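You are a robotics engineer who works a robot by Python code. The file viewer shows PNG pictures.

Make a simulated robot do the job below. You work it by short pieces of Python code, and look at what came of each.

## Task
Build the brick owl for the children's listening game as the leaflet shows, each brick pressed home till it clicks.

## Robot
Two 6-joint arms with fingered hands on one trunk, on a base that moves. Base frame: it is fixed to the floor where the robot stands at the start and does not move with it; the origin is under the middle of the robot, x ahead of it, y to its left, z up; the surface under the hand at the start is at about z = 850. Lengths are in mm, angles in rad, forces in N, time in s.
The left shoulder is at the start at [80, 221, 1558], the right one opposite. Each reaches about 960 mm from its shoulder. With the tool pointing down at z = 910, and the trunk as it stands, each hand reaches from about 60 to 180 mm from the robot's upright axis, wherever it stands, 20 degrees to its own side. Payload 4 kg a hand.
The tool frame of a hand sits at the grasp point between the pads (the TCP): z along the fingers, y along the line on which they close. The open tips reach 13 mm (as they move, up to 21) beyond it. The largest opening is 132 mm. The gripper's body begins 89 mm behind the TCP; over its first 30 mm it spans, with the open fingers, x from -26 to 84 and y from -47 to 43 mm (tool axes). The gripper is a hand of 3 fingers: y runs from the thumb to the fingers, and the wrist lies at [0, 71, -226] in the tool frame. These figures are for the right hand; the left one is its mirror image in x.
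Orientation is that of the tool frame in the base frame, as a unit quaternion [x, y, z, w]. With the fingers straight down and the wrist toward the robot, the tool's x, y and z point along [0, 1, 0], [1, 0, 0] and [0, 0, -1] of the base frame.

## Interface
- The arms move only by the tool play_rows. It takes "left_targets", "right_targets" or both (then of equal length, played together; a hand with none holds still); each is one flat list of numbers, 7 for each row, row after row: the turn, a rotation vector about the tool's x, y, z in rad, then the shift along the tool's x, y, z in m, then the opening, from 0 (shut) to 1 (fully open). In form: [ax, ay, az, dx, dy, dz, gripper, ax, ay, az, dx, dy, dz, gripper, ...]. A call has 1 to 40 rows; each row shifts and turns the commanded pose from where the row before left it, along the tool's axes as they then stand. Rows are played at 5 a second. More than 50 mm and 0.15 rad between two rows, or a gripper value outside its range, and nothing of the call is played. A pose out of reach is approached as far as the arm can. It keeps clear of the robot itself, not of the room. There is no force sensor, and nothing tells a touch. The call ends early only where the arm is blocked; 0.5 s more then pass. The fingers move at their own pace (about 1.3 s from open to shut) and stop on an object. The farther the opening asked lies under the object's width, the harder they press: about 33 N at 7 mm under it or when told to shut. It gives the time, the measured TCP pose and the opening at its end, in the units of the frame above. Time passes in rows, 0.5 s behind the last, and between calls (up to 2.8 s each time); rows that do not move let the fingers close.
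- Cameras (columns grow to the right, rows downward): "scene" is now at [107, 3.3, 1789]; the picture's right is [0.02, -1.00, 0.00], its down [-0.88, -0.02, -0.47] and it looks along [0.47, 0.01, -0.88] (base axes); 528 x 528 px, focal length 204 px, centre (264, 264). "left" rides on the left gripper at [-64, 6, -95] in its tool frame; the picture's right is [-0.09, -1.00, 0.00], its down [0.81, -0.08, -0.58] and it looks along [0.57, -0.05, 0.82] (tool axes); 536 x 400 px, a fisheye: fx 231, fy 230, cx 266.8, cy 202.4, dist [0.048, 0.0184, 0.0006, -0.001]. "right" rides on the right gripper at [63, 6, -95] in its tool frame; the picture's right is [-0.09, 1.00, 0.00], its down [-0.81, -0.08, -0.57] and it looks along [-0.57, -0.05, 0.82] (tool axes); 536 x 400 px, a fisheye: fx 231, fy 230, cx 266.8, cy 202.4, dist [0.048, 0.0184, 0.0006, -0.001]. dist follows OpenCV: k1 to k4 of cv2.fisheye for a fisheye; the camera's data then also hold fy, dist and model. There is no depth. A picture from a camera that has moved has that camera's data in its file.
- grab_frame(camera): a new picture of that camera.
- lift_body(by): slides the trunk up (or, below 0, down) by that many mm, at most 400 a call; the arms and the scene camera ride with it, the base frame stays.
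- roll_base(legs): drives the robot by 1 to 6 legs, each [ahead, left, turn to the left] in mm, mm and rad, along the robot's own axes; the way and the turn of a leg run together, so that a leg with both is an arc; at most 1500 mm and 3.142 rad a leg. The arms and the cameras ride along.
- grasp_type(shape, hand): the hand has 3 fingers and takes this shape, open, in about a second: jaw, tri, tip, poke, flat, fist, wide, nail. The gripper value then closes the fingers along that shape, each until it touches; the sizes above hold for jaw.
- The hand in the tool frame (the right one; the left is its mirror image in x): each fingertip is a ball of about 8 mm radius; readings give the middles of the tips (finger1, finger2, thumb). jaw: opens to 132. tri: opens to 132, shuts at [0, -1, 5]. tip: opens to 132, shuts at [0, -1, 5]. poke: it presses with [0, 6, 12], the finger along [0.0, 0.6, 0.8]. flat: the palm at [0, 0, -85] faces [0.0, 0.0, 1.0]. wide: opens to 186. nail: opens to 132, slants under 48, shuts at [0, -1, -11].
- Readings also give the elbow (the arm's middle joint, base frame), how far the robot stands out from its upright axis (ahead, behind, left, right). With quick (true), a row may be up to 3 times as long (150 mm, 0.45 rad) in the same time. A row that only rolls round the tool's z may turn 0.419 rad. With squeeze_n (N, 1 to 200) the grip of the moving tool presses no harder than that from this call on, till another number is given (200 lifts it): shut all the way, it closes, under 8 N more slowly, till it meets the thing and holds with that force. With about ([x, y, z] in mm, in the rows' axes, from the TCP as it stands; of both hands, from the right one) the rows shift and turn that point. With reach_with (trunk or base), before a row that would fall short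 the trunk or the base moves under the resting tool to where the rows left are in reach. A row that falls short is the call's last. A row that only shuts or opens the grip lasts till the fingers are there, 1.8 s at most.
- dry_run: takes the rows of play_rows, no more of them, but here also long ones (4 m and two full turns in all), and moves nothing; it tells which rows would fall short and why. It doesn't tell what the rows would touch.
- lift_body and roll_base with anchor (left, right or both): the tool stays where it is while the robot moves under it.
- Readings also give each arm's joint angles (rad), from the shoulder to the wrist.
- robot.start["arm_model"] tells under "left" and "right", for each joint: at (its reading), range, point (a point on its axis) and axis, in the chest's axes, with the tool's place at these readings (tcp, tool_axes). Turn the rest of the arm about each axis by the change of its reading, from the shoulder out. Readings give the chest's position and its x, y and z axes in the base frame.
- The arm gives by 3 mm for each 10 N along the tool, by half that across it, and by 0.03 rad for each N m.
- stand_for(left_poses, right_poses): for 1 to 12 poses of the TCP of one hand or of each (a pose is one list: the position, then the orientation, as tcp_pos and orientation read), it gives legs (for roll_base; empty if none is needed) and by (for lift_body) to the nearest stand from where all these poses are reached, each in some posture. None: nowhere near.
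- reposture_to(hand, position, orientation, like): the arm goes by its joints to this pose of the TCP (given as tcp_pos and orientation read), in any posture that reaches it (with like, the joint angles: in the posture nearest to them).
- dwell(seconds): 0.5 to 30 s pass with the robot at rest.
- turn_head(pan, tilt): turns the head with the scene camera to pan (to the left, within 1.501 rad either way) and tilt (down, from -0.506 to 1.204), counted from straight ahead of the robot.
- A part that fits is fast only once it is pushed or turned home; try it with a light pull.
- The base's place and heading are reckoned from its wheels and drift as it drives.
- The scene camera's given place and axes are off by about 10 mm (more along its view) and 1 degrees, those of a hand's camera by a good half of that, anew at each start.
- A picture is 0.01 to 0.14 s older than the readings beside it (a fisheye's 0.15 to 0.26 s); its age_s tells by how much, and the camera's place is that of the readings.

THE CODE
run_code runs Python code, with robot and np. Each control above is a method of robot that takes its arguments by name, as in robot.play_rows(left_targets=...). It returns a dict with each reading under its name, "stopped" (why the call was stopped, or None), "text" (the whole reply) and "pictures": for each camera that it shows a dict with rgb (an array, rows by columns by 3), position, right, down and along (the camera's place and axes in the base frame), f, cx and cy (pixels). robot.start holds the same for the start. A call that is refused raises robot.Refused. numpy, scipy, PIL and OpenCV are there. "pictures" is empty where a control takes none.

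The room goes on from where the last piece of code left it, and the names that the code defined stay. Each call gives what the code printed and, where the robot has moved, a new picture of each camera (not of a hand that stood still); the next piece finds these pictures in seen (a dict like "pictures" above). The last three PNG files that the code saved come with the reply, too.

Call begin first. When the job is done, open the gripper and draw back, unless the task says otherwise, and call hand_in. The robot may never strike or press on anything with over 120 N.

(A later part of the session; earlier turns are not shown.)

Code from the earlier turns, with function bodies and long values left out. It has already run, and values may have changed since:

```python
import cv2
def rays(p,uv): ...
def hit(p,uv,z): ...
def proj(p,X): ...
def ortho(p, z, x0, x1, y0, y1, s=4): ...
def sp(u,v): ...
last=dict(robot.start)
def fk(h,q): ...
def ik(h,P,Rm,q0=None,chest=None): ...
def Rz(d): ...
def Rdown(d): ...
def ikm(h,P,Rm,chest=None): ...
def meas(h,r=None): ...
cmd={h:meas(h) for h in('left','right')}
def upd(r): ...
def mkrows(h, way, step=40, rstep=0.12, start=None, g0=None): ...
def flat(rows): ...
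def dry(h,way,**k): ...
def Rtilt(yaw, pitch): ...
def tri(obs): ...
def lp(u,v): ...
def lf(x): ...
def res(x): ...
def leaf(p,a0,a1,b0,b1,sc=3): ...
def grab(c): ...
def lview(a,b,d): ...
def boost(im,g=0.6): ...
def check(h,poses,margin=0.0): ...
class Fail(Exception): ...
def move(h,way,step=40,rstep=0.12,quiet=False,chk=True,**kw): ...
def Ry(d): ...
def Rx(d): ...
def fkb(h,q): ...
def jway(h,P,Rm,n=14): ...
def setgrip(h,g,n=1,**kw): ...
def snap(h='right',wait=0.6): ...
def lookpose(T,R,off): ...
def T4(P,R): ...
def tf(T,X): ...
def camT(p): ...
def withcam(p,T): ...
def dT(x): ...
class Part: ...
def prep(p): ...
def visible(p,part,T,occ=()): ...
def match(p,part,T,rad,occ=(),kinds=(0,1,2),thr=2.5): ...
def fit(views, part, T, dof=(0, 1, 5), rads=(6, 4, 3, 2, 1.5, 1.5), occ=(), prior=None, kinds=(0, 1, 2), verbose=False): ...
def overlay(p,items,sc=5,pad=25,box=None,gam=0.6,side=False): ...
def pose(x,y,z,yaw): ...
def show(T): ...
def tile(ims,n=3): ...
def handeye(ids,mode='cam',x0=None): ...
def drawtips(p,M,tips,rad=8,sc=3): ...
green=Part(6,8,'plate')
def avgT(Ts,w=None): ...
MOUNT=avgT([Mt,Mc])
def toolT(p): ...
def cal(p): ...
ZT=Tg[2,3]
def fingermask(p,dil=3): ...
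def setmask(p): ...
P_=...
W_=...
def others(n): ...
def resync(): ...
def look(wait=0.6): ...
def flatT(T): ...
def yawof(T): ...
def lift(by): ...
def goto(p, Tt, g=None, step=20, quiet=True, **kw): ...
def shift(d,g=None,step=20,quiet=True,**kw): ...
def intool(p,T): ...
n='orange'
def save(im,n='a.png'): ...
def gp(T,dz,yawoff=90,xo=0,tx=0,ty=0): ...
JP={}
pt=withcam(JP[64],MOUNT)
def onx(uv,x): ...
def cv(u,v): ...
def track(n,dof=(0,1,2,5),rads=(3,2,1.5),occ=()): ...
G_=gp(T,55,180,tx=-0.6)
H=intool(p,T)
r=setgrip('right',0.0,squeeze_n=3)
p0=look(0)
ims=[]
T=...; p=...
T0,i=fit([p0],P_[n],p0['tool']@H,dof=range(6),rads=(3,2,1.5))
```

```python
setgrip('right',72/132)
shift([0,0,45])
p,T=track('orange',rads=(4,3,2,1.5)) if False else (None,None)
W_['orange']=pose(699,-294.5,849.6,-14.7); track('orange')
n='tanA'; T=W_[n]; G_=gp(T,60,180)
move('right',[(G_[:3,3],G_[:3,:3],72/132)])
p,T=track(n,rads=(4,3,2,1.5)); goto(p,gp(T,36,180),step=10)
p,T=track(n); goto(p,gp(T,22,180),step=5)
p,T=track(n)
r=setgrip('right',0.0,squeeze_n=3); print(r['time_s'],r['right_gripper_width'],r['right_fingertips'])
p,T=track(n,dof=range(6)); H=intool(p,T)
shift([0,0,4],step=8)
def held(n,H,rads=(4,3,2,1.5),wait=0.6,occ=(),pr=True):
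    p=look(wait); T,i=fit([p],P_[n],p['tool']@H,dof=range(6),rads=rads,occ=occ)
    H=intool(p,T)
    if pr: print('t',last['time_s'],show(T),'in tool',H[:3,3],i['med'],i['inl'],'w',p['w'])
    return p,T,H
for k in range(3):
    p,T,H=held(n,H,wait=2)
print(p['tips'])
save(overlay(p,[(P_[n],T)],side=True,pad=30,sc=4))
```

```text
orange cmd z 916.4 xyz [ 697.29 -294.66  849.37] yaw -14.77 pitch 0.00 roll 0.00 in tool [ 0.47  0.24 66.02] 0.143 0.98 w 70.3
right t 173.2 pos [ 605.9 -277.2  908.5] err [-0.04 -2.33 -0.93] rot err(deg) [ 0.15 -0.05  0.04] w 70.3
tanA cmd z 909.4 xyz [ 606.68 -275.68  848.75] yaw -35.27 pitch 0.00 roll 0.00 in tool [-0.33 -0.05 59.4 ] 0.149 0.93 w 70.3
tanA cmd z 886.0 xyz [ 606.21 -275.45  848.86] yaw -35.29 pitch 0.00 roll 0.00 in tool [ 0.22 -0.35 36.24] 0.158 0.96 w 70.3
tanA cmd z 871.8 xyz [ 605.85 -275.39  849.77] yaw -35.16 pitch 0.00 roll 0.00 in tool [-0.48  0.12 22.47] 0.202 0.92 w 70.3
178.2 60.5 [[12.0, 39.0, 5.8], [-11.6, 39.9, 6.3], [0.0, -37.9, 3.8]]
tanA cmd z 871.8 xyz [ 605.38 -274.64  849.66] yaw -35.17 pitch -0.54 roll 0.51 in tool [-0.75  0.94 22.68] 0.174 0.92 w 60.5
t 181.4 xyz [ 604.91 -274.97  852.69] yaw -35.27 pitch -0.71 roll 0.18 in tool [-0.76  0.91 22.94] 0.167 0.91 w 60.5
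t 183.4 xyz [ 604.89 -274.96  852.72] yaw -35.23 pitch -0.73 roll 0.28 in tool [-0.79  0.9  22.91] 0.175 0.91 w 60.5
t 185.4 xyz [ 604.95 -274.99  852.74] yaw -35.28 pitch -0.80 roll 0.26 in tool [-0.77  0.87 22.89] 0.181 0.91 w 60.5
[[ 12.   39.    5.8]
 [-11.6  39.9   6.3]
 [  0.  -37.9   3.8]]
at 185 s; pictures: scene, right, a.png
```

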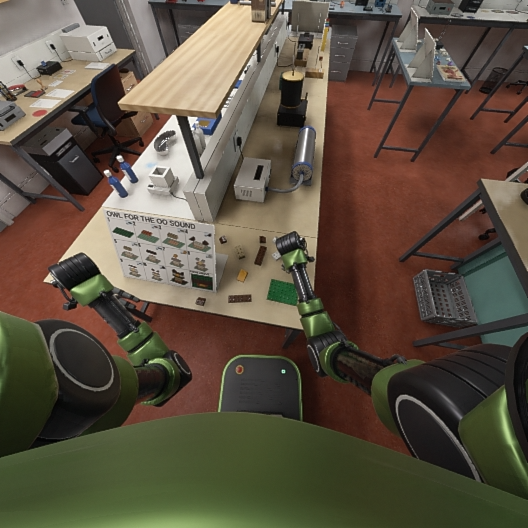

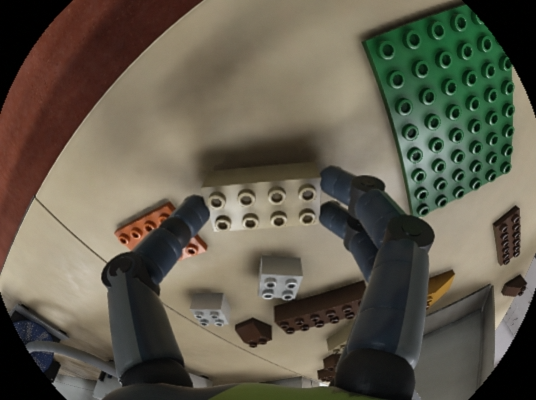

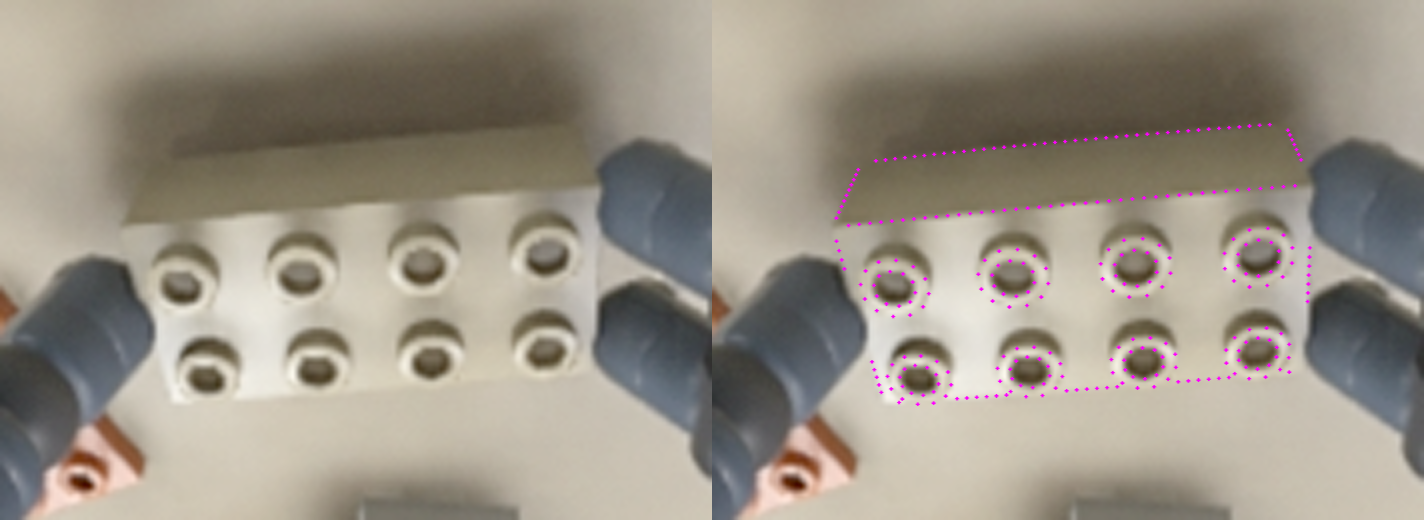

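```python
shift([0,0,-3.6],step=4)
setgrip('right',68/132)
for zt in (25.5,26.8):
    p,T=track(n); goto(p,gp(T,zt,180,tx=-0.6),step=5)
    p,T=track(n)
    r=setgrip('right',0.0,squeeze_n=3); print(r['time_s'],r['right_gripper_width'])
    p,T=track(n,dof=range(6)); H=intool(p,T)
    shift([0,0,2.5],step=8)
    for k in range(3):
        p,T,H=held(n,H,wait=(0,1,3)[k])
    shift([0,0,-2.0],step=4)
    setgrip('right',68/132)
p,T=track(n)
```

```text
tanA cmd z 872.2 xyz [ 605.1  -275.51  849.35] yaw -35.16 pitch 0.00 roll 0.00 in tool [-0.49  1.15 22.88] 0.187 0.94 w 68.5
tanA cmd z 874.8 xyz [ 605.19 -274.91  849.31] yaw -35.29 pitch 0.00 roll 0.00 in tool [-0.06 -0.58 25.68] 0.199 0.89 w 68.5
190.1 60.5
tanA cmd z 874.8 xyz [ 604.91 -274.33  849.7 ] yaw -35.40 pitch -0.54 roll 0.82 in tool [-0.41  0.02 25.19] 0.163 0.89 w 60.5
t 191.2 xyz [ 605.2  -274.12  850.32] yaw -35.24 pitch -0.36 roll 0.92 in tool [-0.46  0.13 25.22] 0.157 0.9 w 60.5
t 192.2 xyz [ 604.79 -273.41  852.53] yaw -35.31 pitch -0.42 roll 0.79 in tool [-0.37  0.1  25.16] 0.168 0.92 w 60.5
t 195.2 xyz [ 604.78 -273.33  852.53] yaw -35.30 pitch -0.32 roll 0.86 in tool [-0.39  0.13 25.16] 0.162 0.93 w 60.5
tanA cmd z 875.3 xyz [ 605.15 -274.13  849.36] yaw -35.19 pitch 0.00 roll 0.00 in tool [-0.02 -0.   25.47] 0.176 0.89 w 66.9
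tanA cmd z 876.6 xyz [ 604.47 -274.1   849.17] yaw -35.19 pitch 0.00 roll 0.00 in tool [ 0.03  0.19 26.78] 0.194 0.89 w 66.9
199.3 59.0
tanA cmd z 876.6 xyz [ 604.78 -274.03  849.1 ] yaw -35.27 pitch -0.09 roll 0.64 in tool [-0.19  0.12 27.2 ] 0.174 0.95 w 59.1
t 200.6 xyz [ 605.51 -273.88  851.27] yaw -35.26 pitch -0.10 roll 0.59 in tool [-0.2   0.25 27.51] 0.155 0.91 w 58.8
t 201.6 xyz [ 605.63 -273.96  851.5 ] yaw -35.32 pitch -0.27 roll 0.49 in tool [-0.15  0.23 27.49] 0.16 0.92 w 58.8
t 204.6 xyz [ 605.53 -273.99  851.57] yaw -35.30 pitch -0.21 roll 0.48 in tool [-0.1   0.25 27.42] 0.163 0.94 w 58.8
tanA cmd z 877.1 xyz [ 605.2  -274.11  849.36] yaw -35.28 pitch 0.00 roll 0.00 in tool [ 0.01  0.32 28.01] 0.181 0.89 w 67.6
at 207 s; pictures: scene, right
```

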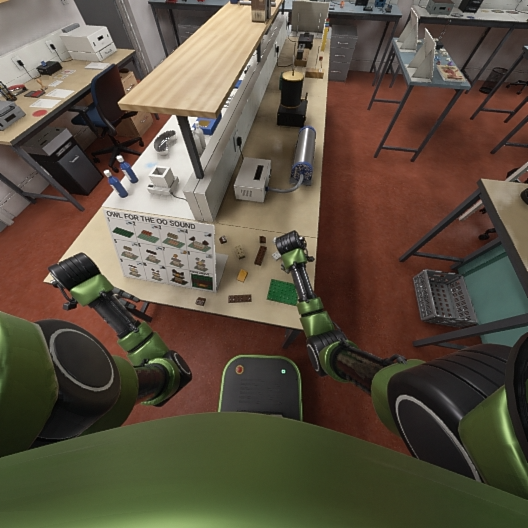

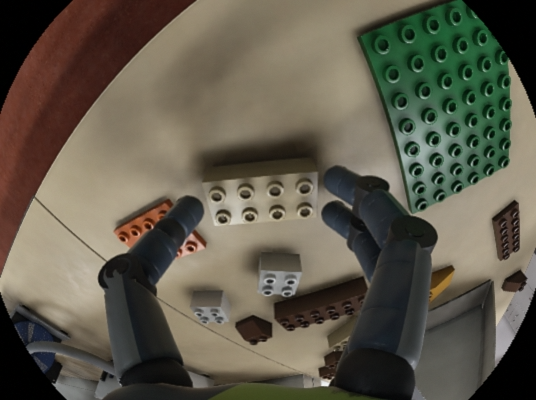

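```python
shift([0,0,35])
n='orange'; T=W_[n]; G_=gp(T,50,180,tx=-0.6)
move('right',[(G_[:3,3],G_[:3,:3],64/132)])
p,T=track(n); goto(p,gp(T,28,180,tx=-0.6),step=10)
p,T=track(n); goto(p,gp(T,21,180,tx=-0.6),step=4)
p,T=track(n); goto(p,gp(T,15.5,180,tx=-0.6),step=4)
p,T=track(n); shift([0,0,11.2-intool(p,T)[2,3]],step=3)
p,T=track(n)
r=setgrip('right',0.0,squeeze_n=2); print(r['time_s'],r['right_gripper_width'],r['right_fingertips'])
p,T=track(n,dof=range(6)); H=intool(p,T); a=overlay(p,[(P_[n],T)],box=[160,120,380,280],sc=4)
shift([0,0,6],step=3)
for k in range(2): p,T,H=held(n,H,wait=(0.5,2)[k])
save(tile([a,overlay(p,[(P_[n],T)],box=[160,120,380,280],sc=4)],2))
```

```text
right t 208.8 pos [ 697.  -294.8  900.2] err [-0.29 -0.14  0.83] rot err(deg) [-0.05  0.22  0.14] w 64.0
orange cmd z 899.4 xyz [ 698.95 -294.25  849.69] yaw -14.85 pitch 0.00 roll 0.00 in tool [-0.84 -0.92 50.4 ] 0.147 0.9 w 64.0
orange cmd z 877.0 xyz [ 697.82 -294.81  849.65] yaw -14.96 pitch 0.00 roll 0.00 in tool [ 0.06 -0.56 27.07] 0.177 0.93 w 64.0
orange cmd z 870.9 xyz [ 698.39 -294.29  849.47] yaw -14.89 pitch 0.00 roll 0.00 in tool [ 0.38 -0.47 20.35] 0.192 0.93 w 64.0
orange cmd z 866.0 xyz [ 698.16 -294.03  849.67] yaw -14.93 pitch 0.00 roll 0.00 in tool [-0.34 -0.3  16.89] 0.176 0.91 w 64.0
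orange cmd z 860.4 xyz [ 697.97 -294.74  849.91] yaw -14.78 pitch 0.00 roll 0.00 in tool [-0.13  0.73 14.63] 0.196 0.92 w 63.8
215.9 60.2 [[11.6, 38.3, 5.1], [-11.6, 37.5, 4.1], [0.5, -38.8, 4.8]]
orange cmd z 860.4 xyz [ 699.03 -293.97  849.41] yaw -15.41 pitch -0.25 roll 0.44 in tool [-0.06  0.25 14.89] 0.207 0.9 w 59.7
t 218.0 xyz [ 697.05 -294.59  849.3 ] yaw -15.56 pitch -0.16 roll 0.39 in tool [-0.08  0.42 16.54] 0.181 0.93 w 57.3
t 220.0 xyz [ 697.05 -294.63  849.29] yaw -15.57 pitch -0.12 roll 0.30 in tool [-0.03  0.46 16.54] 0.182 0.92 w 57.3
at 220 s; pictures: scene, right, a.png
```

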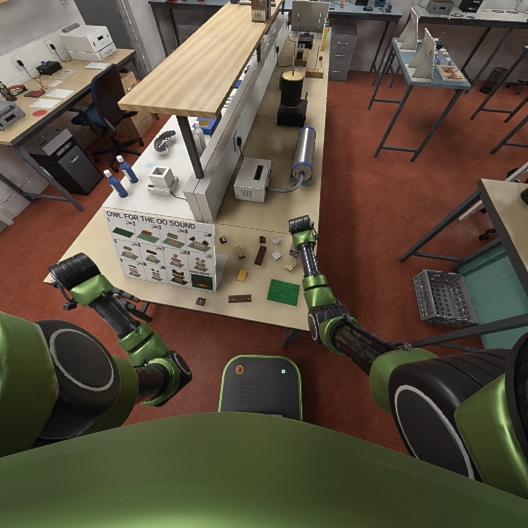

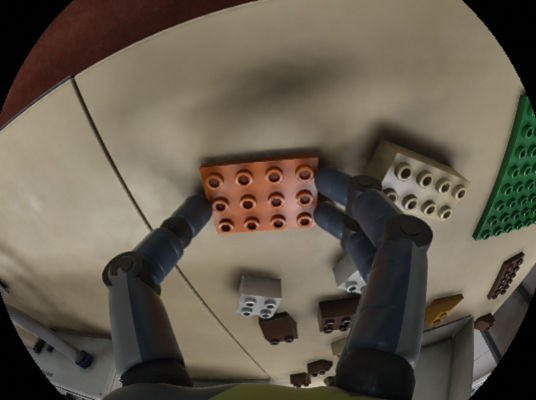

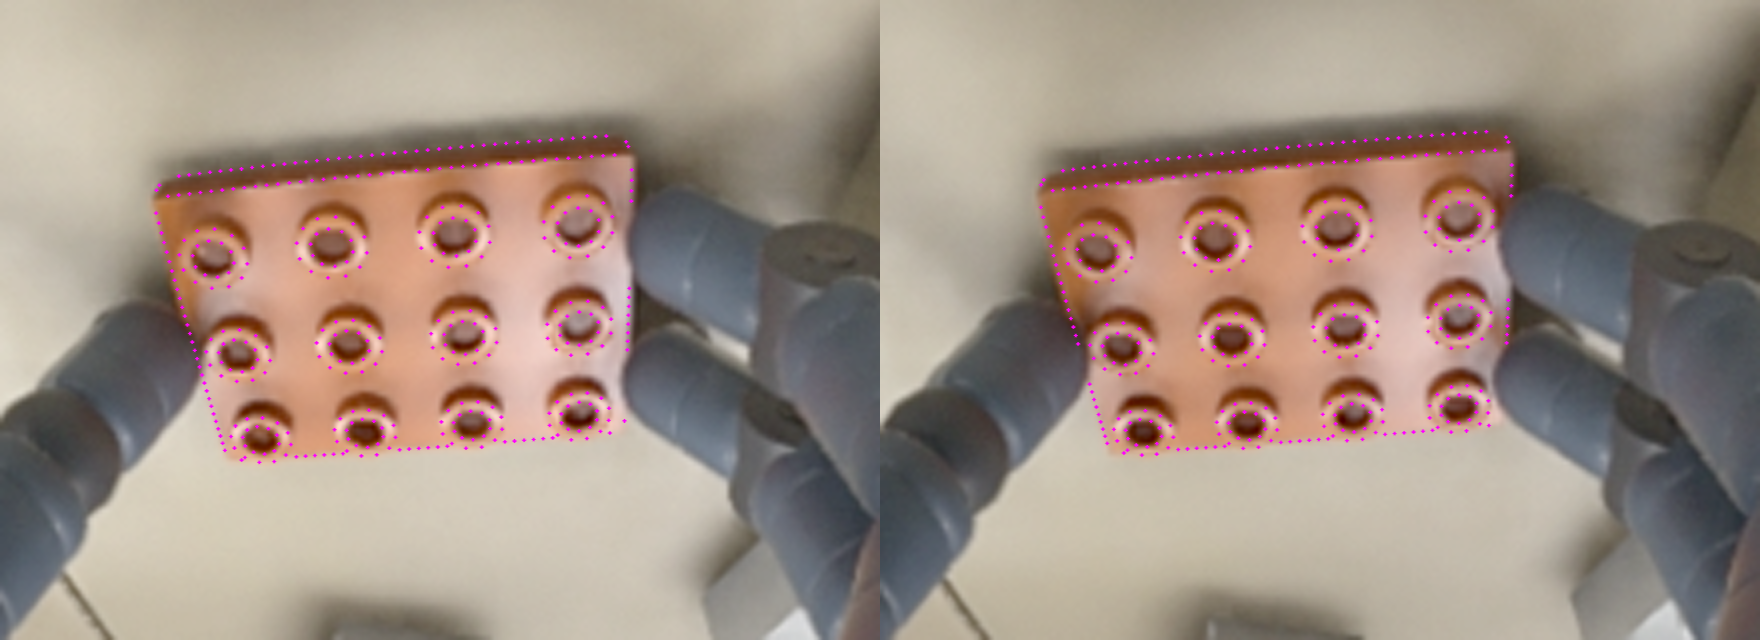

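```python
setgrip('right',70/132)
shift([0,0,45])
track('orange')
lift(100)
move('right',[([520,-330,980],Rdown(150))])
pa=look()
move('right',[([370,-310,930],Rdown(130))])
pb=look(); print(pb['q'])
T,i=fit([pa],green,W_['green'],dof=(0,1,2,5),rads=(5,4,3,2,1.5)); print(show(T),i['med'],i['inl']); W_['green']=T
save(boost(ortho(pa,ZT,290,760,-440,-200,3))); save(boost(ortho(pb,ZT,280,480,-400,-200,5)),'b.png')
```

```text
orange cmd z 911.4 xyz [ 699.45 -291.17  842.09] yaw -15.75 pitch 0.00 roll 0.00 in tool [-5.02 -2.28 68.51] 0.297 0.56 w 70.3
chest [47.3, -149.2, 1523.4]
right t 226.7 pos [ 519.9 -328.7  979.6] err [-0.1  1.3 -0.4] rot err(deg) [-0.14 -0.21  0.1 ] w 70.3
right t 228.7 pos [ 369.  -311.5  929.2] err [-1.  -1.5 -0.8] rot err(deg) [-0.18 -0.19  0.24] w 70.1
[-0.525, -0.41, 0.0, 2.065, -0.689, -1.515, -1.763]
xyz [ 475.89 -236.16  849.66] yaw -11.28 pitch 0.00 roll 0.00 0.163 0.78
at 229 s; pictures: scene, right, left, a.png, b.png
```

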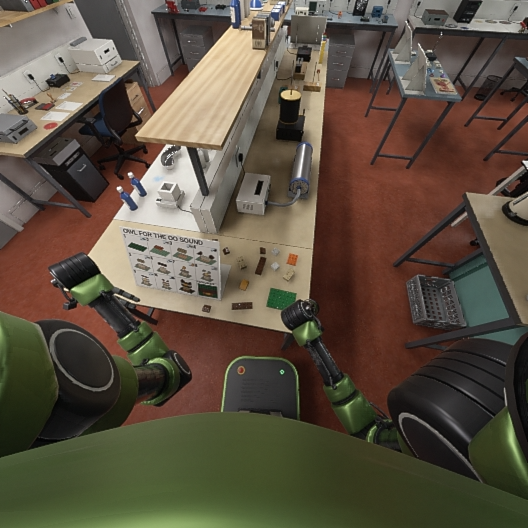

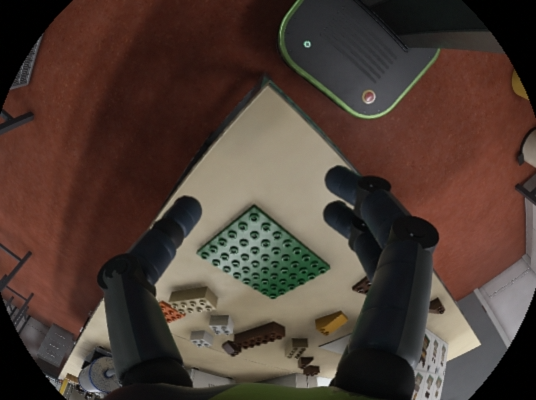

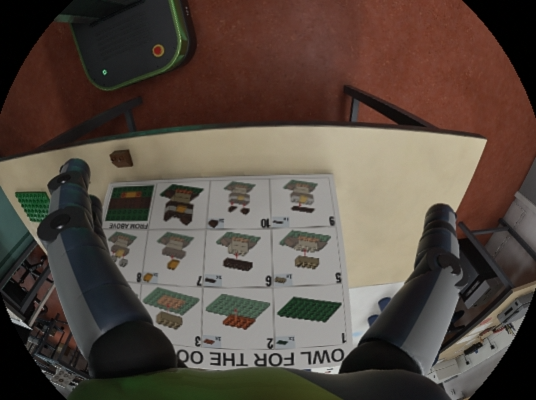

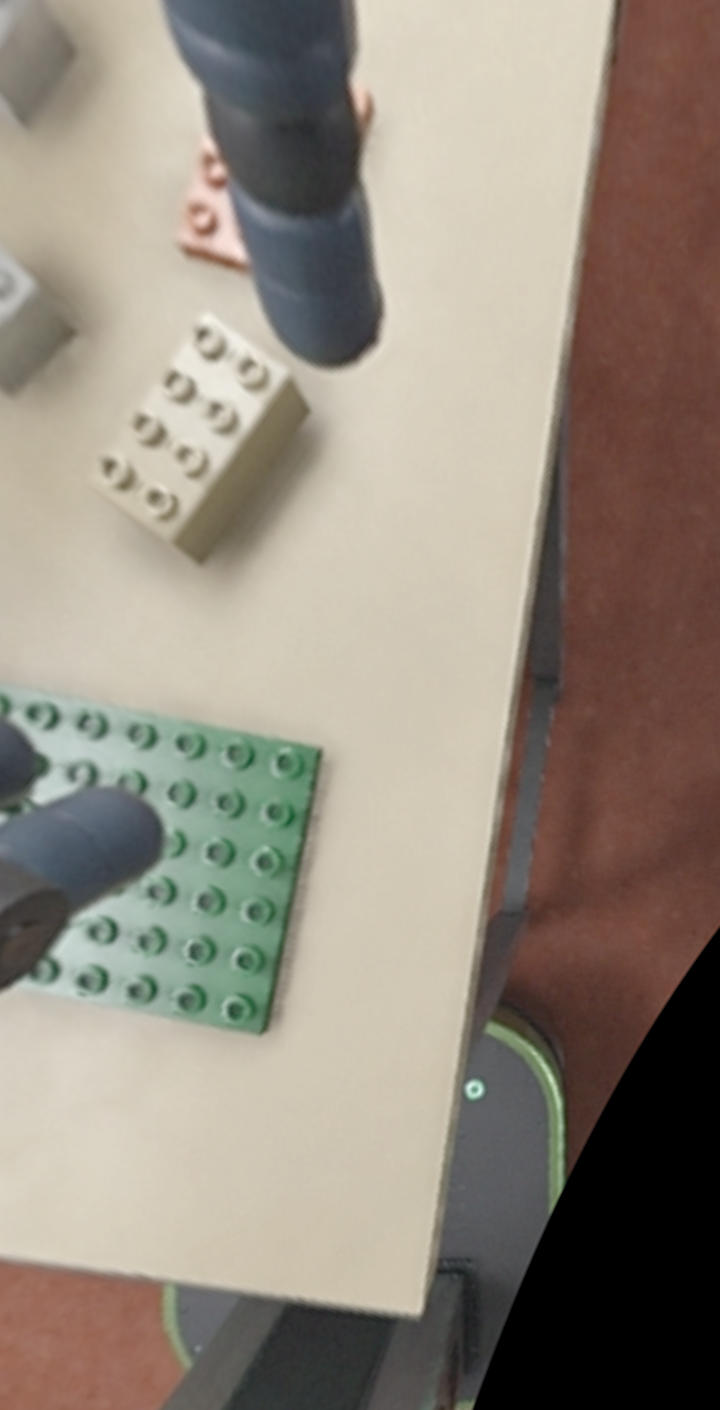

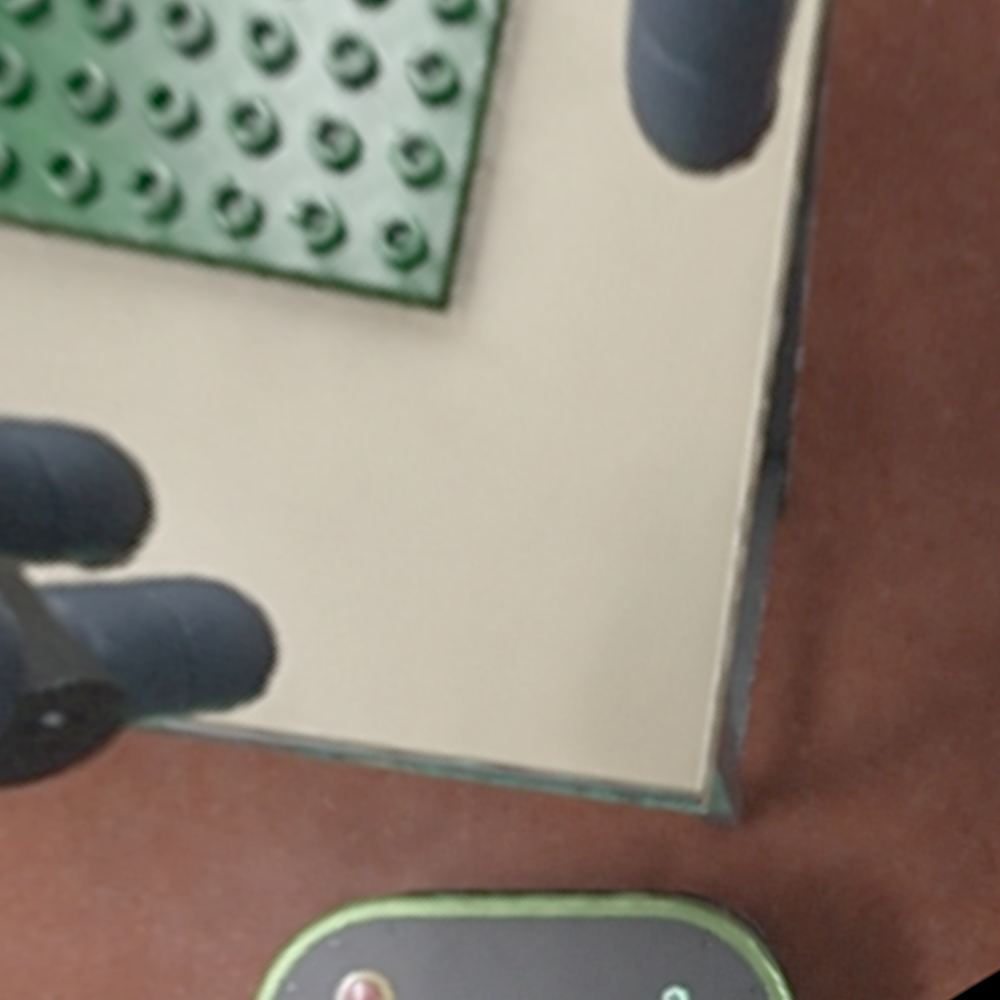

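```python
CU=pose(321,-341,ZT,-8.2)
def uv(T): return (np.linalg.inv(CU)@T)[:2,3]
def uvp(u,v,yaw=0): return CU@pose(u,v,0,yaw)
n='orange'; W_[n]=pose(697,-294.6,ZT,-15.5); G_=gp(W_[n],50,180,tx=-0.6)
move('right',[([500,-320,950],Rdown(150)),(G_[:3,3],G_[:3,:3],66/132)])
p,T=track(n); goto(p,gp(T,28,180,tx=-0.6),step=10)
p,T=track(n); goto(p,gp(T,20,180,tx=-0.6),step=4)
p,T=track(n); goto(p,gp(T,15.0,180,tx=-0.6),step=4)
p,T=track(n)
setgrip('right',57.5/132,squeeze_n=2.5)
p,T=track(n); H=intool(p,T)
def slide(Tt,zt=15.0,step=8):
    global p,T,H
    Tn=Tt.copy(); Tn[2,3]=T[2,3]
    G_=gp(Tn,zt,180,tx=-0.6); goto(p,G_,step=step,rstep=0.05)
    p=look(); T,i=fit([p],P_[n],flatT(p['tool']@H),dof=(0,1,2,5),rads=(5,4,3,2,1.5)); H=intool(p,T); W_[n]=T
    print(show(T),'uv',uv(T),'in tool',H[:3,3],i['med'],i['inl'],'w',p['w'])
    if i['inl']<0.7 or np.abs(H[:2,3]).max()>4: save(overlay(p,[(P_[n],T)],side=True,sc=4)); raise Fail('lost')
slide(uvp(367,90,-5),step=4)
slide(uvp(370,68,0))
slide(uvp(365,44,0))
save(overlay(p,[(P_[n],T)],side=True,sc=4))
```

```text
right t 231.9 pos [ 697.2 -293.1  899.9] err [0.2  1.5  0.47] rot err(deg) [-0.32  0.02  0.14] w 65.8
orange cmd z 899.4 xyz [ 697.62 -294.29  849.91] yaw -15.51 pitch 0.00 roll 0.00 in tool [ 1.47 -0.76 49.84] 0.153 0.95 w 65.8
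orange cmd z 877.6 xyz [ 696.23 -295.54  849.81] yaw -15.56 pitch 0.00 roll 0.00 in tool [ 0.04  0.27 28.27] 0.169 0.93 w 65.8
orange cmd z 869.3 xyz [ 697.13 -295.74  849.81] yaw -15.53 pitch 0.00 roll 0.00 in tool [ 0.17 -0.13 19.31] 0.189 0.92 w 65.8
orange cmd z 865.0 xyz [ 697.59 -295.21  849.82] yaw -15.56 pitch 0.00 roll 0.00 in tool [-0.46 -0.59 14.99] 0.182 0.93 w 65.7
orange cmd z 865.0 xyz [ 696.4  -295.    849.91] yaw -15.62 pitch 0.00 roll 0.00 in tool [-0.5   0.55 15.19] 0.198 0.9 w 58.5
xyz [ 696.97 -302.37  849.23] yaw -13.58 pitch 0.00 roll 0.00 uv [366.61  91.86] in tool [-0.8   0.76 15.44] 0.192 0.92 w 58.3
xyz [ 695.26 -324.92  849.76] yaw -8.36 pitch 0.00 roll 0.00 uv [368.14  69.29] in tool [-0.88  0.74 15.38] 0.173 0.92 w 58.3
xyz [ 688.08 -348.84  849.58] yaw -8.41 pitch 0.00 roll 0.00 uv [364.44  44.6 ] in tool [-0.93  0.79 15.24] 0.181 0.91 w 58.3
at 244 s; pictures: scene, right, a.png
```

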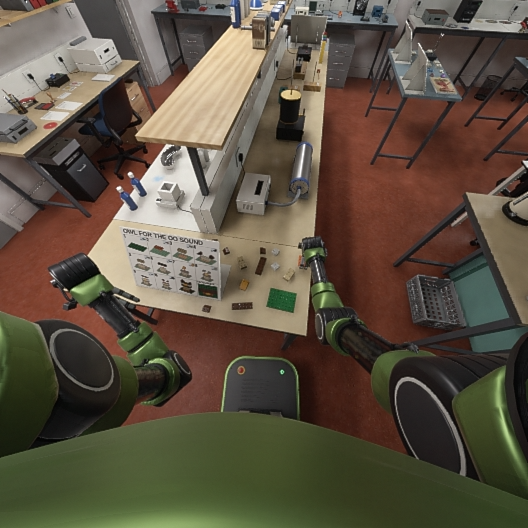

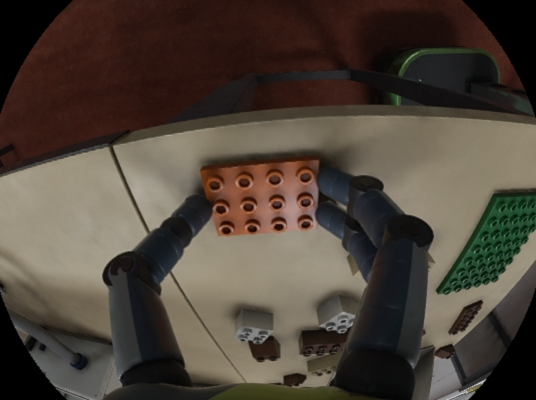

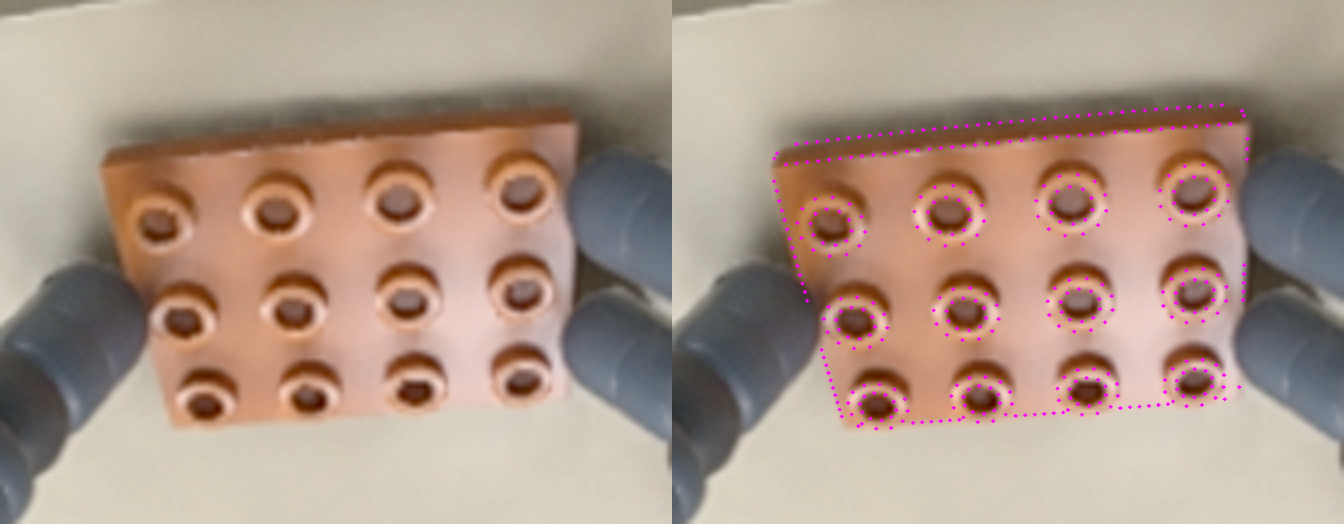

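```python
for u,v in((305,42),(240,31),(175,30),(110,30),(50,31)):
    slide(uvp(u,v,0),step=10)
print(p['q'])
```

```text
xyz [ 628.8  -344.11  849.54] yaw -8.67 pitch 0.00 roll 0.00 uv [305.1   40.82] in tool [-0.49  0.16 15.37] 0.198 0.91 w 58.4
xyz [ 562.6  -343.45  849.52] yaw -8.16 pitch 0.00 roll 0.00 uv [239.48  32.03] in tool [-0.5  -0.01 15.22] 0.197 0.9 w 58.6
xyz [ 497.89 -335.5   849.38] yaw -8.72 pitch 0.00 roll 0.00 uv [174.3   30.67] in tool [-0.62 -0.25 15.12] 0.207 0.88 w 58.9
xyz [ 437.31 -326.96  849.68] yaw -8.63 pitch 0.00 roll 0.00 uv [113.12  30.48] in tool [-0.54 -0.32 15.13] 0.211 0.85 w 58.9
xyz [ 373.78 -317.96  849.8 ] yaw -8.76 pitch 0.00 roll 0.00 uv [48.95 30.33] in tool [-0.6  -0.27 15.26] 0.202 0.9 w 58.3
[-0.33, -0.489, 0.0, 1.925, -0.393, -0.845, -2.494]
at 256 s; pictures: scene, right
```

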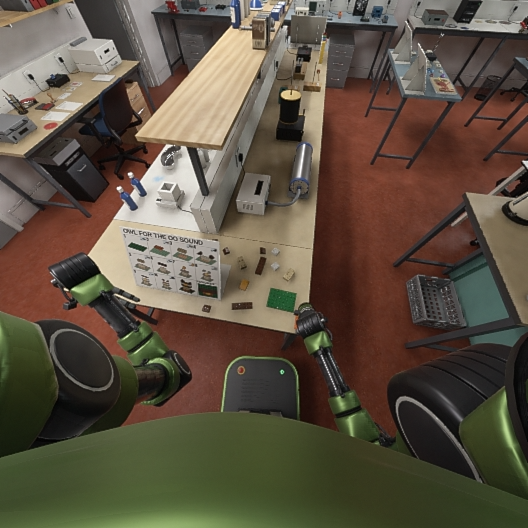

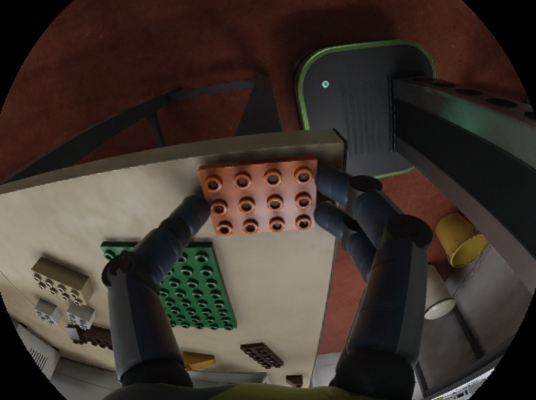

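```python
slide(uvp(36,31,-22),step=6)
slide(uvp(26,26,-45),step=5)
slide(uvp(19,19,-45),step=3)
save(boost(ortho(p,ZT,290,410,-380,-260,8)))
```

```text
xyz [ 361.3  -314.32  850.02] yaw -29.24 pitch 0.00 roll 0.00 uv [36.09 32.16] in tool [-0.72 -0.12 15.42] 0.181 0.92 w 58.4
xyz [ 351.31 -318.25  849.23] yaw -52.15 pitch 0.00 roll 0.00 uv [26.76 26.84] in tool [-0.92  0.15 14.95] 0.2 0.92 w 58.1
xyz [ 342.49 -322.57  850.28] yaw -52.98 pitch 0.00 roll 0.00 uv [18.64 21.3 ] in tool [-1.62  0.23 13.99] 0.214 0.9 w 58.8
at 263 s; pictures: scene, right, a.png
```

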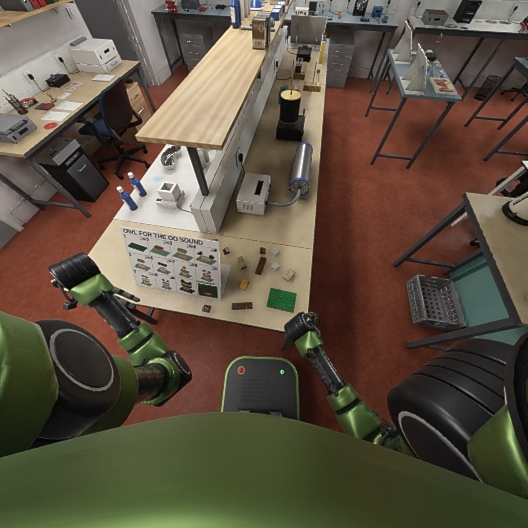

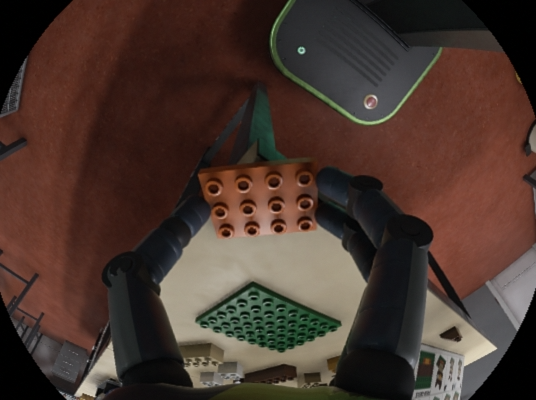

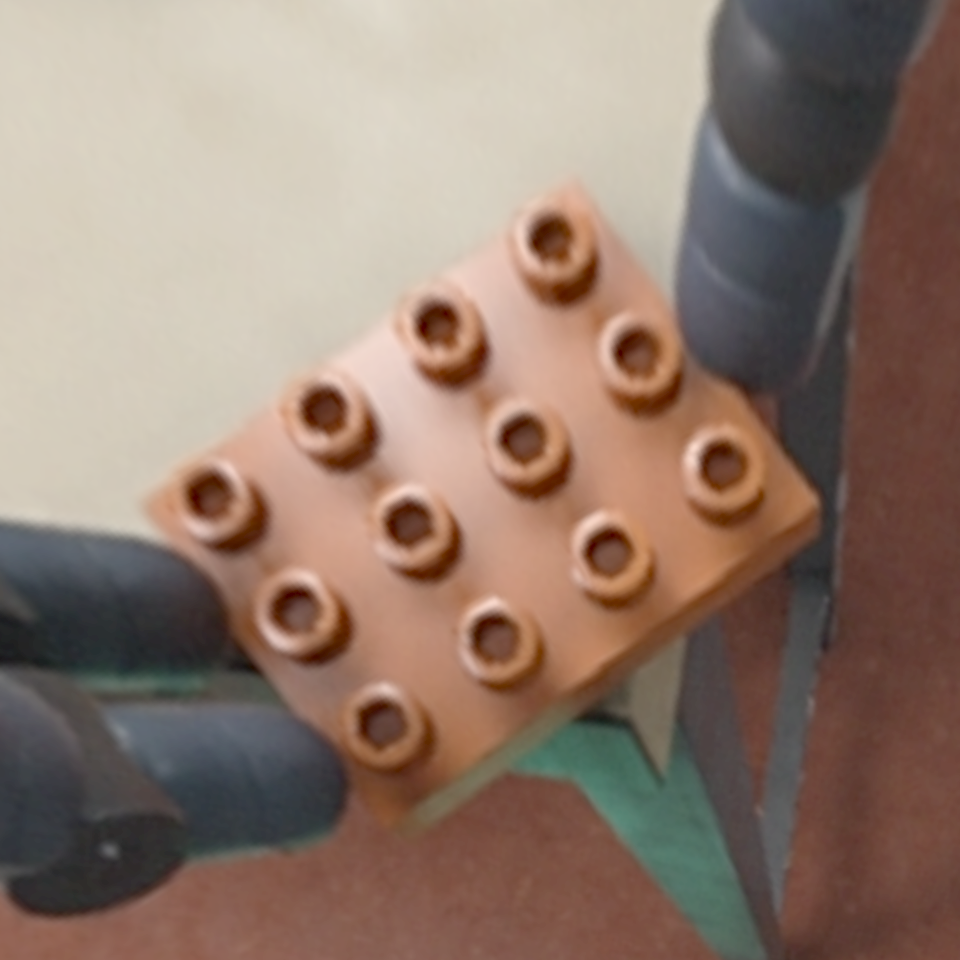

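```python
slide(uvp(15,19.5,-45),step=2)
setgrip('right',66/132,squeeze_n=4)
p,T=track(n); goto(p,gp(T,12.8,180,tx=-0.6,xo=1),step=2)
p,T=track(n); print(uv(T))
p,T=track(n,dof=range(6))
save(overlay(p,[(P_[n],T)],side=True,sc=4))
```

```text
xyz [ 339.54 -324.41  849.88] yaw -52.86 pitch 0.00 roll 0.00 uv [15.98 19.06] in tool [-1.66  0.02 13.67] 0.226 0.9 w 59.0
orange cmd z 863.3 xyz [ 338.93 -323.58  849.86] yaw -52.94 pitch 0.00 roll 0.00 in tool [-1.79 -0.05 11.65] 0.211 0.91 w 66.1
orange cmd z 864.5 xyz [ 339.21 -323.91  849.98] yaw -52.86 pitch 0.00 roll 0.00 in tool [-0.86  0.12 13.43] 0.211 0.9 w 66.1
[15.58 19.51]
orange cmd z 864.5 xyz [ 339.19 -323.88  849.94] yaw -52.91 pitch -0.20 roll 0.13 in tool [-0.95  0.09 13.43] 0.213 0.91 w 66.1
at 268 s; pictures: scene, right, a.png
```

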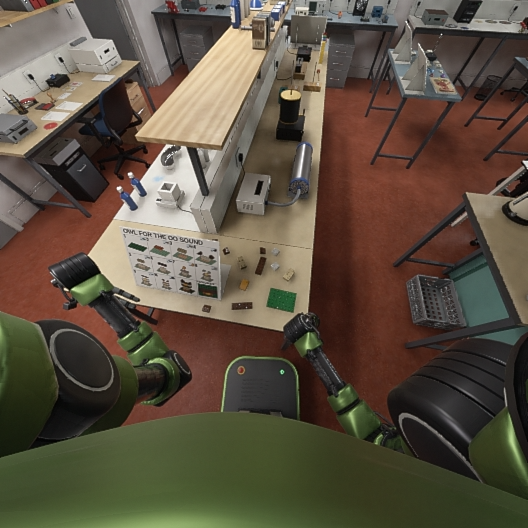

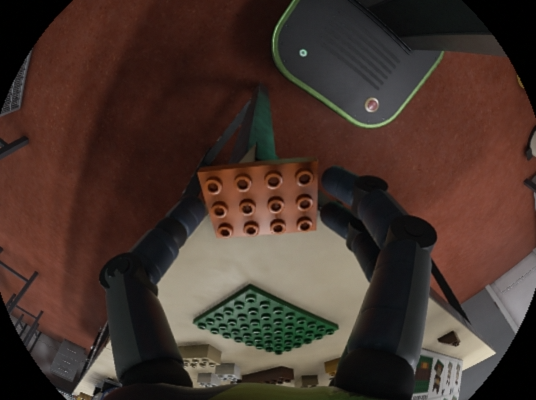

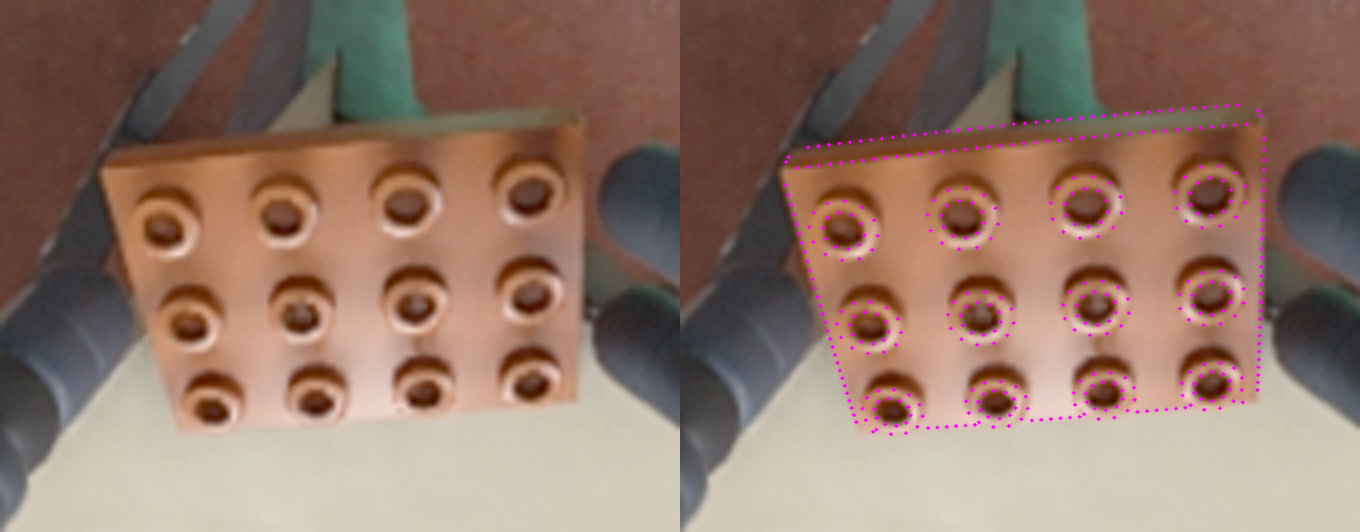

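```python
shift([0,0,-0.8])
p,T=track(n)
r=setgrip('right',0.0,squeeze_n=4); print(r['right_gripper_width'])
p,T=track(n,dof=range(6)); H=intool(p,T)
shift([0,0,3],step=3)
for k in range(2): p,T,H=held(n,H,wait=(0.5,2)[k])
save(overlay(p,[(P_[n],T)],side=True,sc=4))
```

```text
orange cmd z 863.7 xyz [ 339.62 -323.47  850.18] yaw -52.94 pitch 0.00 roll 0.00 in tool [-0.84 -0.31 12.05] 0.212 0.91 w 66.1
59.8
orange cmd z 863.7 xyz [ 339.54 -322.96  849.95] yaw -52.98 pitch -0.17 roll 0.46 in tool [-1.1   0.15 12.28] 0.194 0.9 w 59.8
t 271.9 xyz [ 339.94 -323.68  852.84] yaw -53.02 pitch 0.11 roll 0.46 in tool [-1.08  0.12 12.43] 0.179 0.91 w 59.8
t 273.9 xyz [ 339.96 -323.68  852.82] yaw -53.04 pitch 0.13 roll 0.39 in tool [-1.1   0.12 12.45] 0.183 0.91 w 59.8
at 274 s; pictures: scene, right, a.png
```

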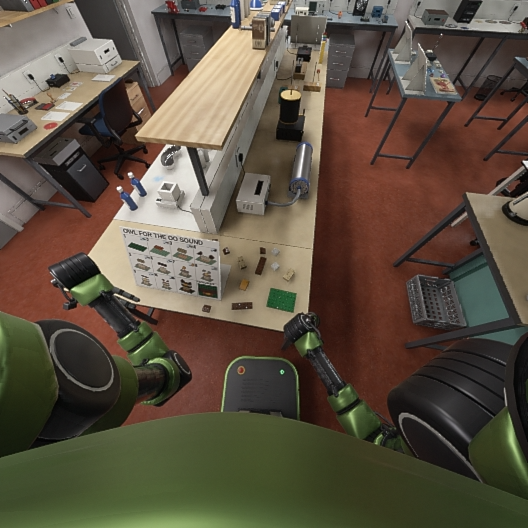

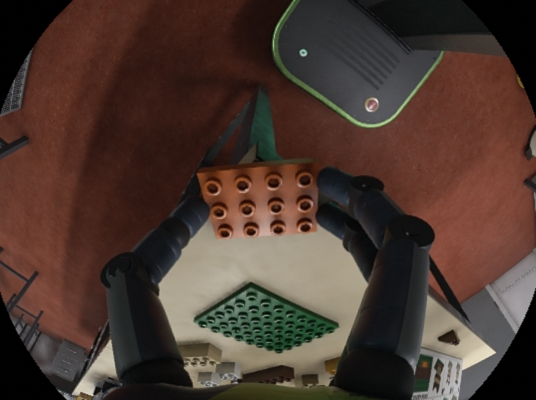

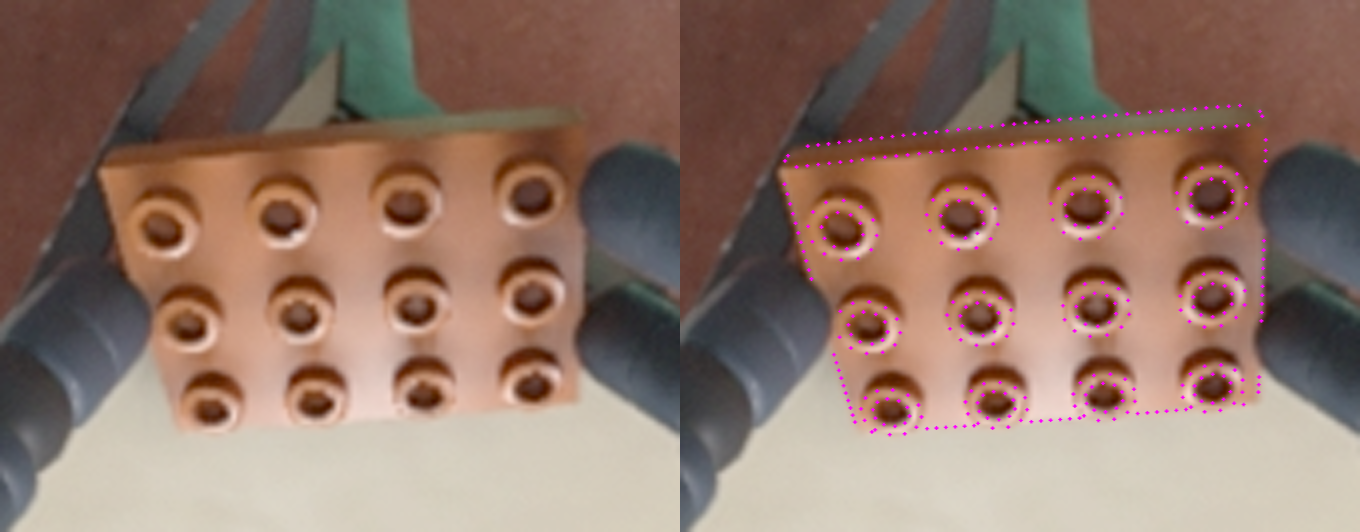

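```python
class Compound:
    def __init__(s,items):
        s.items=items
        s.X=np.vstack([tf(T,pt.X) for pt,T in items]); s.Tn=np.vstack([pt.Tn@T[:3,:3].T for pt,T in items]); s.K=np.concatenate([pt.K for pt,T in items])
    def blocks(s,X,C):
        h=np.zeros(len(X),bool)
        for pt,T in s.items:
            Ti=np.linalg.inv(T); h|=pt.blocks(tf(Ti,X),tf(Ti,C))
        return h
built={'green':np.eye(4)}
def model(): return Compound([(P_[k],built[k]) for k in built])
def capsmask(p,pad=2.0):
    # fingers as chains of balls in the tool frame
    q=withcam(p,MOUNT); m=np.zeros((400,536),np.uint8); t=p['tips']; w=(t[0,1]+t[1,1])/2-t[2,1]-16
    dy=np.interp(w,[0,32,48,64,96,132],[19,15,13,11.4,5.6,0]); py=np.interp(w,[0,32,48,64,96,132],[40,47.6,51,55,58.5,63])
    for tip,sg in zip(t,(1,1,-1)):
        pts=[tip,tip+[0,sg*dy*(1 if sg>0 else .8),-20.5],np.array([tip[0],sg*py,-47]),np.array([tip[0],sg*35,-95])]; rr=[7.5,10,12,12]
        for a in range(3):
            for s in np.linspace(0,1,9):
                c=pts[a]*(1-s)+pts[a+1]*s; r=rr[a]*(1-s)+rr[a+1]*s+pad
                d=c-MOUNT[:3,3]; d/=np.linalg.norm(d); u=np.cross(d,[0,0,1]); u/=np.linalg.norm(u); v=np.cross(d,u); th=np.linspace(0,2*np.pi,16)[:,None]
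                cv2.fillConvexPoly(m,np.round(proj(q,c+r*(np.cos(th)*u+np.sin(th)*v))).astype(np.int32),1)
    return m>0
def setmask(p):
    p.pop('pre',None); p['fmask']=capsmask(p); return p
def both(n,H,rads=(3,2,1.5),pr=True,wait=0.6,tgt=None):
    p=look(wait); M=model(); Th=p['tool']@H
    Tb,ib=fit([p],M,W_['green'],dof=(0,1,2,5),rads=(4,)+tuple(rads),occ=[(P_[n],Th)])
    Tb6,ib=fit([p],M,Tb,dof=range(6),rads=(1.5,),occ=[(P_[n],Th)],prior=[9,9,9,.15,.15,9])
    Th,ih=fit([p],P_[n],Th,dof=range(6),rads=rads,occ=[(M,Tb6)],prior=[9,9,9,.5,.5,9])
    W_['green']=flatT(Tb); rel=np.linalg.inv(Tb6)@Th
    err=None
    if tgt is not None:
        err=T4(rel[:3,3]-tgt[:3,3],rel[:3,:3]@tgt[:3,:3].T)
    if pr: print('cmdz %.1f'%cmd['right'][0][2],'err',show(err) if tgt is not None else show(rel),'| base',Tb[:3,3],'%.2f'%yawof(Tb),ib['inl'],'| H',intool(p,Th)[:3,3],ih['inl'],ih['n'])
    return dict(p=p,Tb=Tb6,Th=Th,H=intool(p,Th),rel=rel,err=err,M=M,ib=ib,ih=ih)
def correct(s,tgt,dz,step=5,level=False,gain=1.0):
    # bring the held part over its place, dz above it
    e=s['err']; d=s['Tb'][:3,:3]@(np.array([0,0,dz])-e[:3,3]); d[:2]*=gain
    Rc=s['Tb'][:3,:3]@e[:3,:3].T@s['Tb'][:3,:3].T if level else Rz(-yawof(e)*gain)
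    P,R=cmd['right']; c=s['Th'][:3,3]-s['p']['tool'][:3,3]
    move('right',[(P+d+c-Rc@c,Rc@R)],step=step,rstep=0.05,quiet=True)
def view(s,n,**k): 
    kk=dict(sc=4,box=[130,60,400,300],side=True); kk.update(k)
    return overlay(s['p'],[(s['M'],s['Tb']),(P_[n],s['Th'])],**kk)
tgt=pose(-8,0,6.4,-90)
shift([0,0,30],step=6)
Tt=W_['green']@tgt; Tt[2,3]+=25; Tt=Tt@np.linalg.inv(H)
move('right',[([400,-280,897],Rdown(110)@Rx(-.6)),(Tt[:3,3],Tt[:3,:3])],step=15,rstep=0.07)
s=both(n,H,tgt=tgt); correct(s,tgt,16)
s=both(n,s['H'],tgt=tgt)
save(view(s,n))
```

```text
right t 278.6 pos [ 466.7 -235.2  891.8] err [-0.34 -0.57 -1.72] rot err(deg) [-0.2  -0.05  0.11] w 60.1
cmdz 893.5 err xyz [-0.21 -0.09 23.64] yaw -0.05 pitch -0.05 roll -0.41 | base [ 476.65 -236.27  849.66] -11.25 0.88 | H [-1.03  0.05 12.61] 0.94 390
cmdz 885.9 err xyz [-0.44  0.59 16.12] yaw -0.01 pitch -0.10 roll -0.51 | base [ 476.18 -236.38  849.49] -11.29 0.89 | H [-0.99  0.07 12.53] 0.92 390
at 281 s; pictures: scene, right, a.png
```

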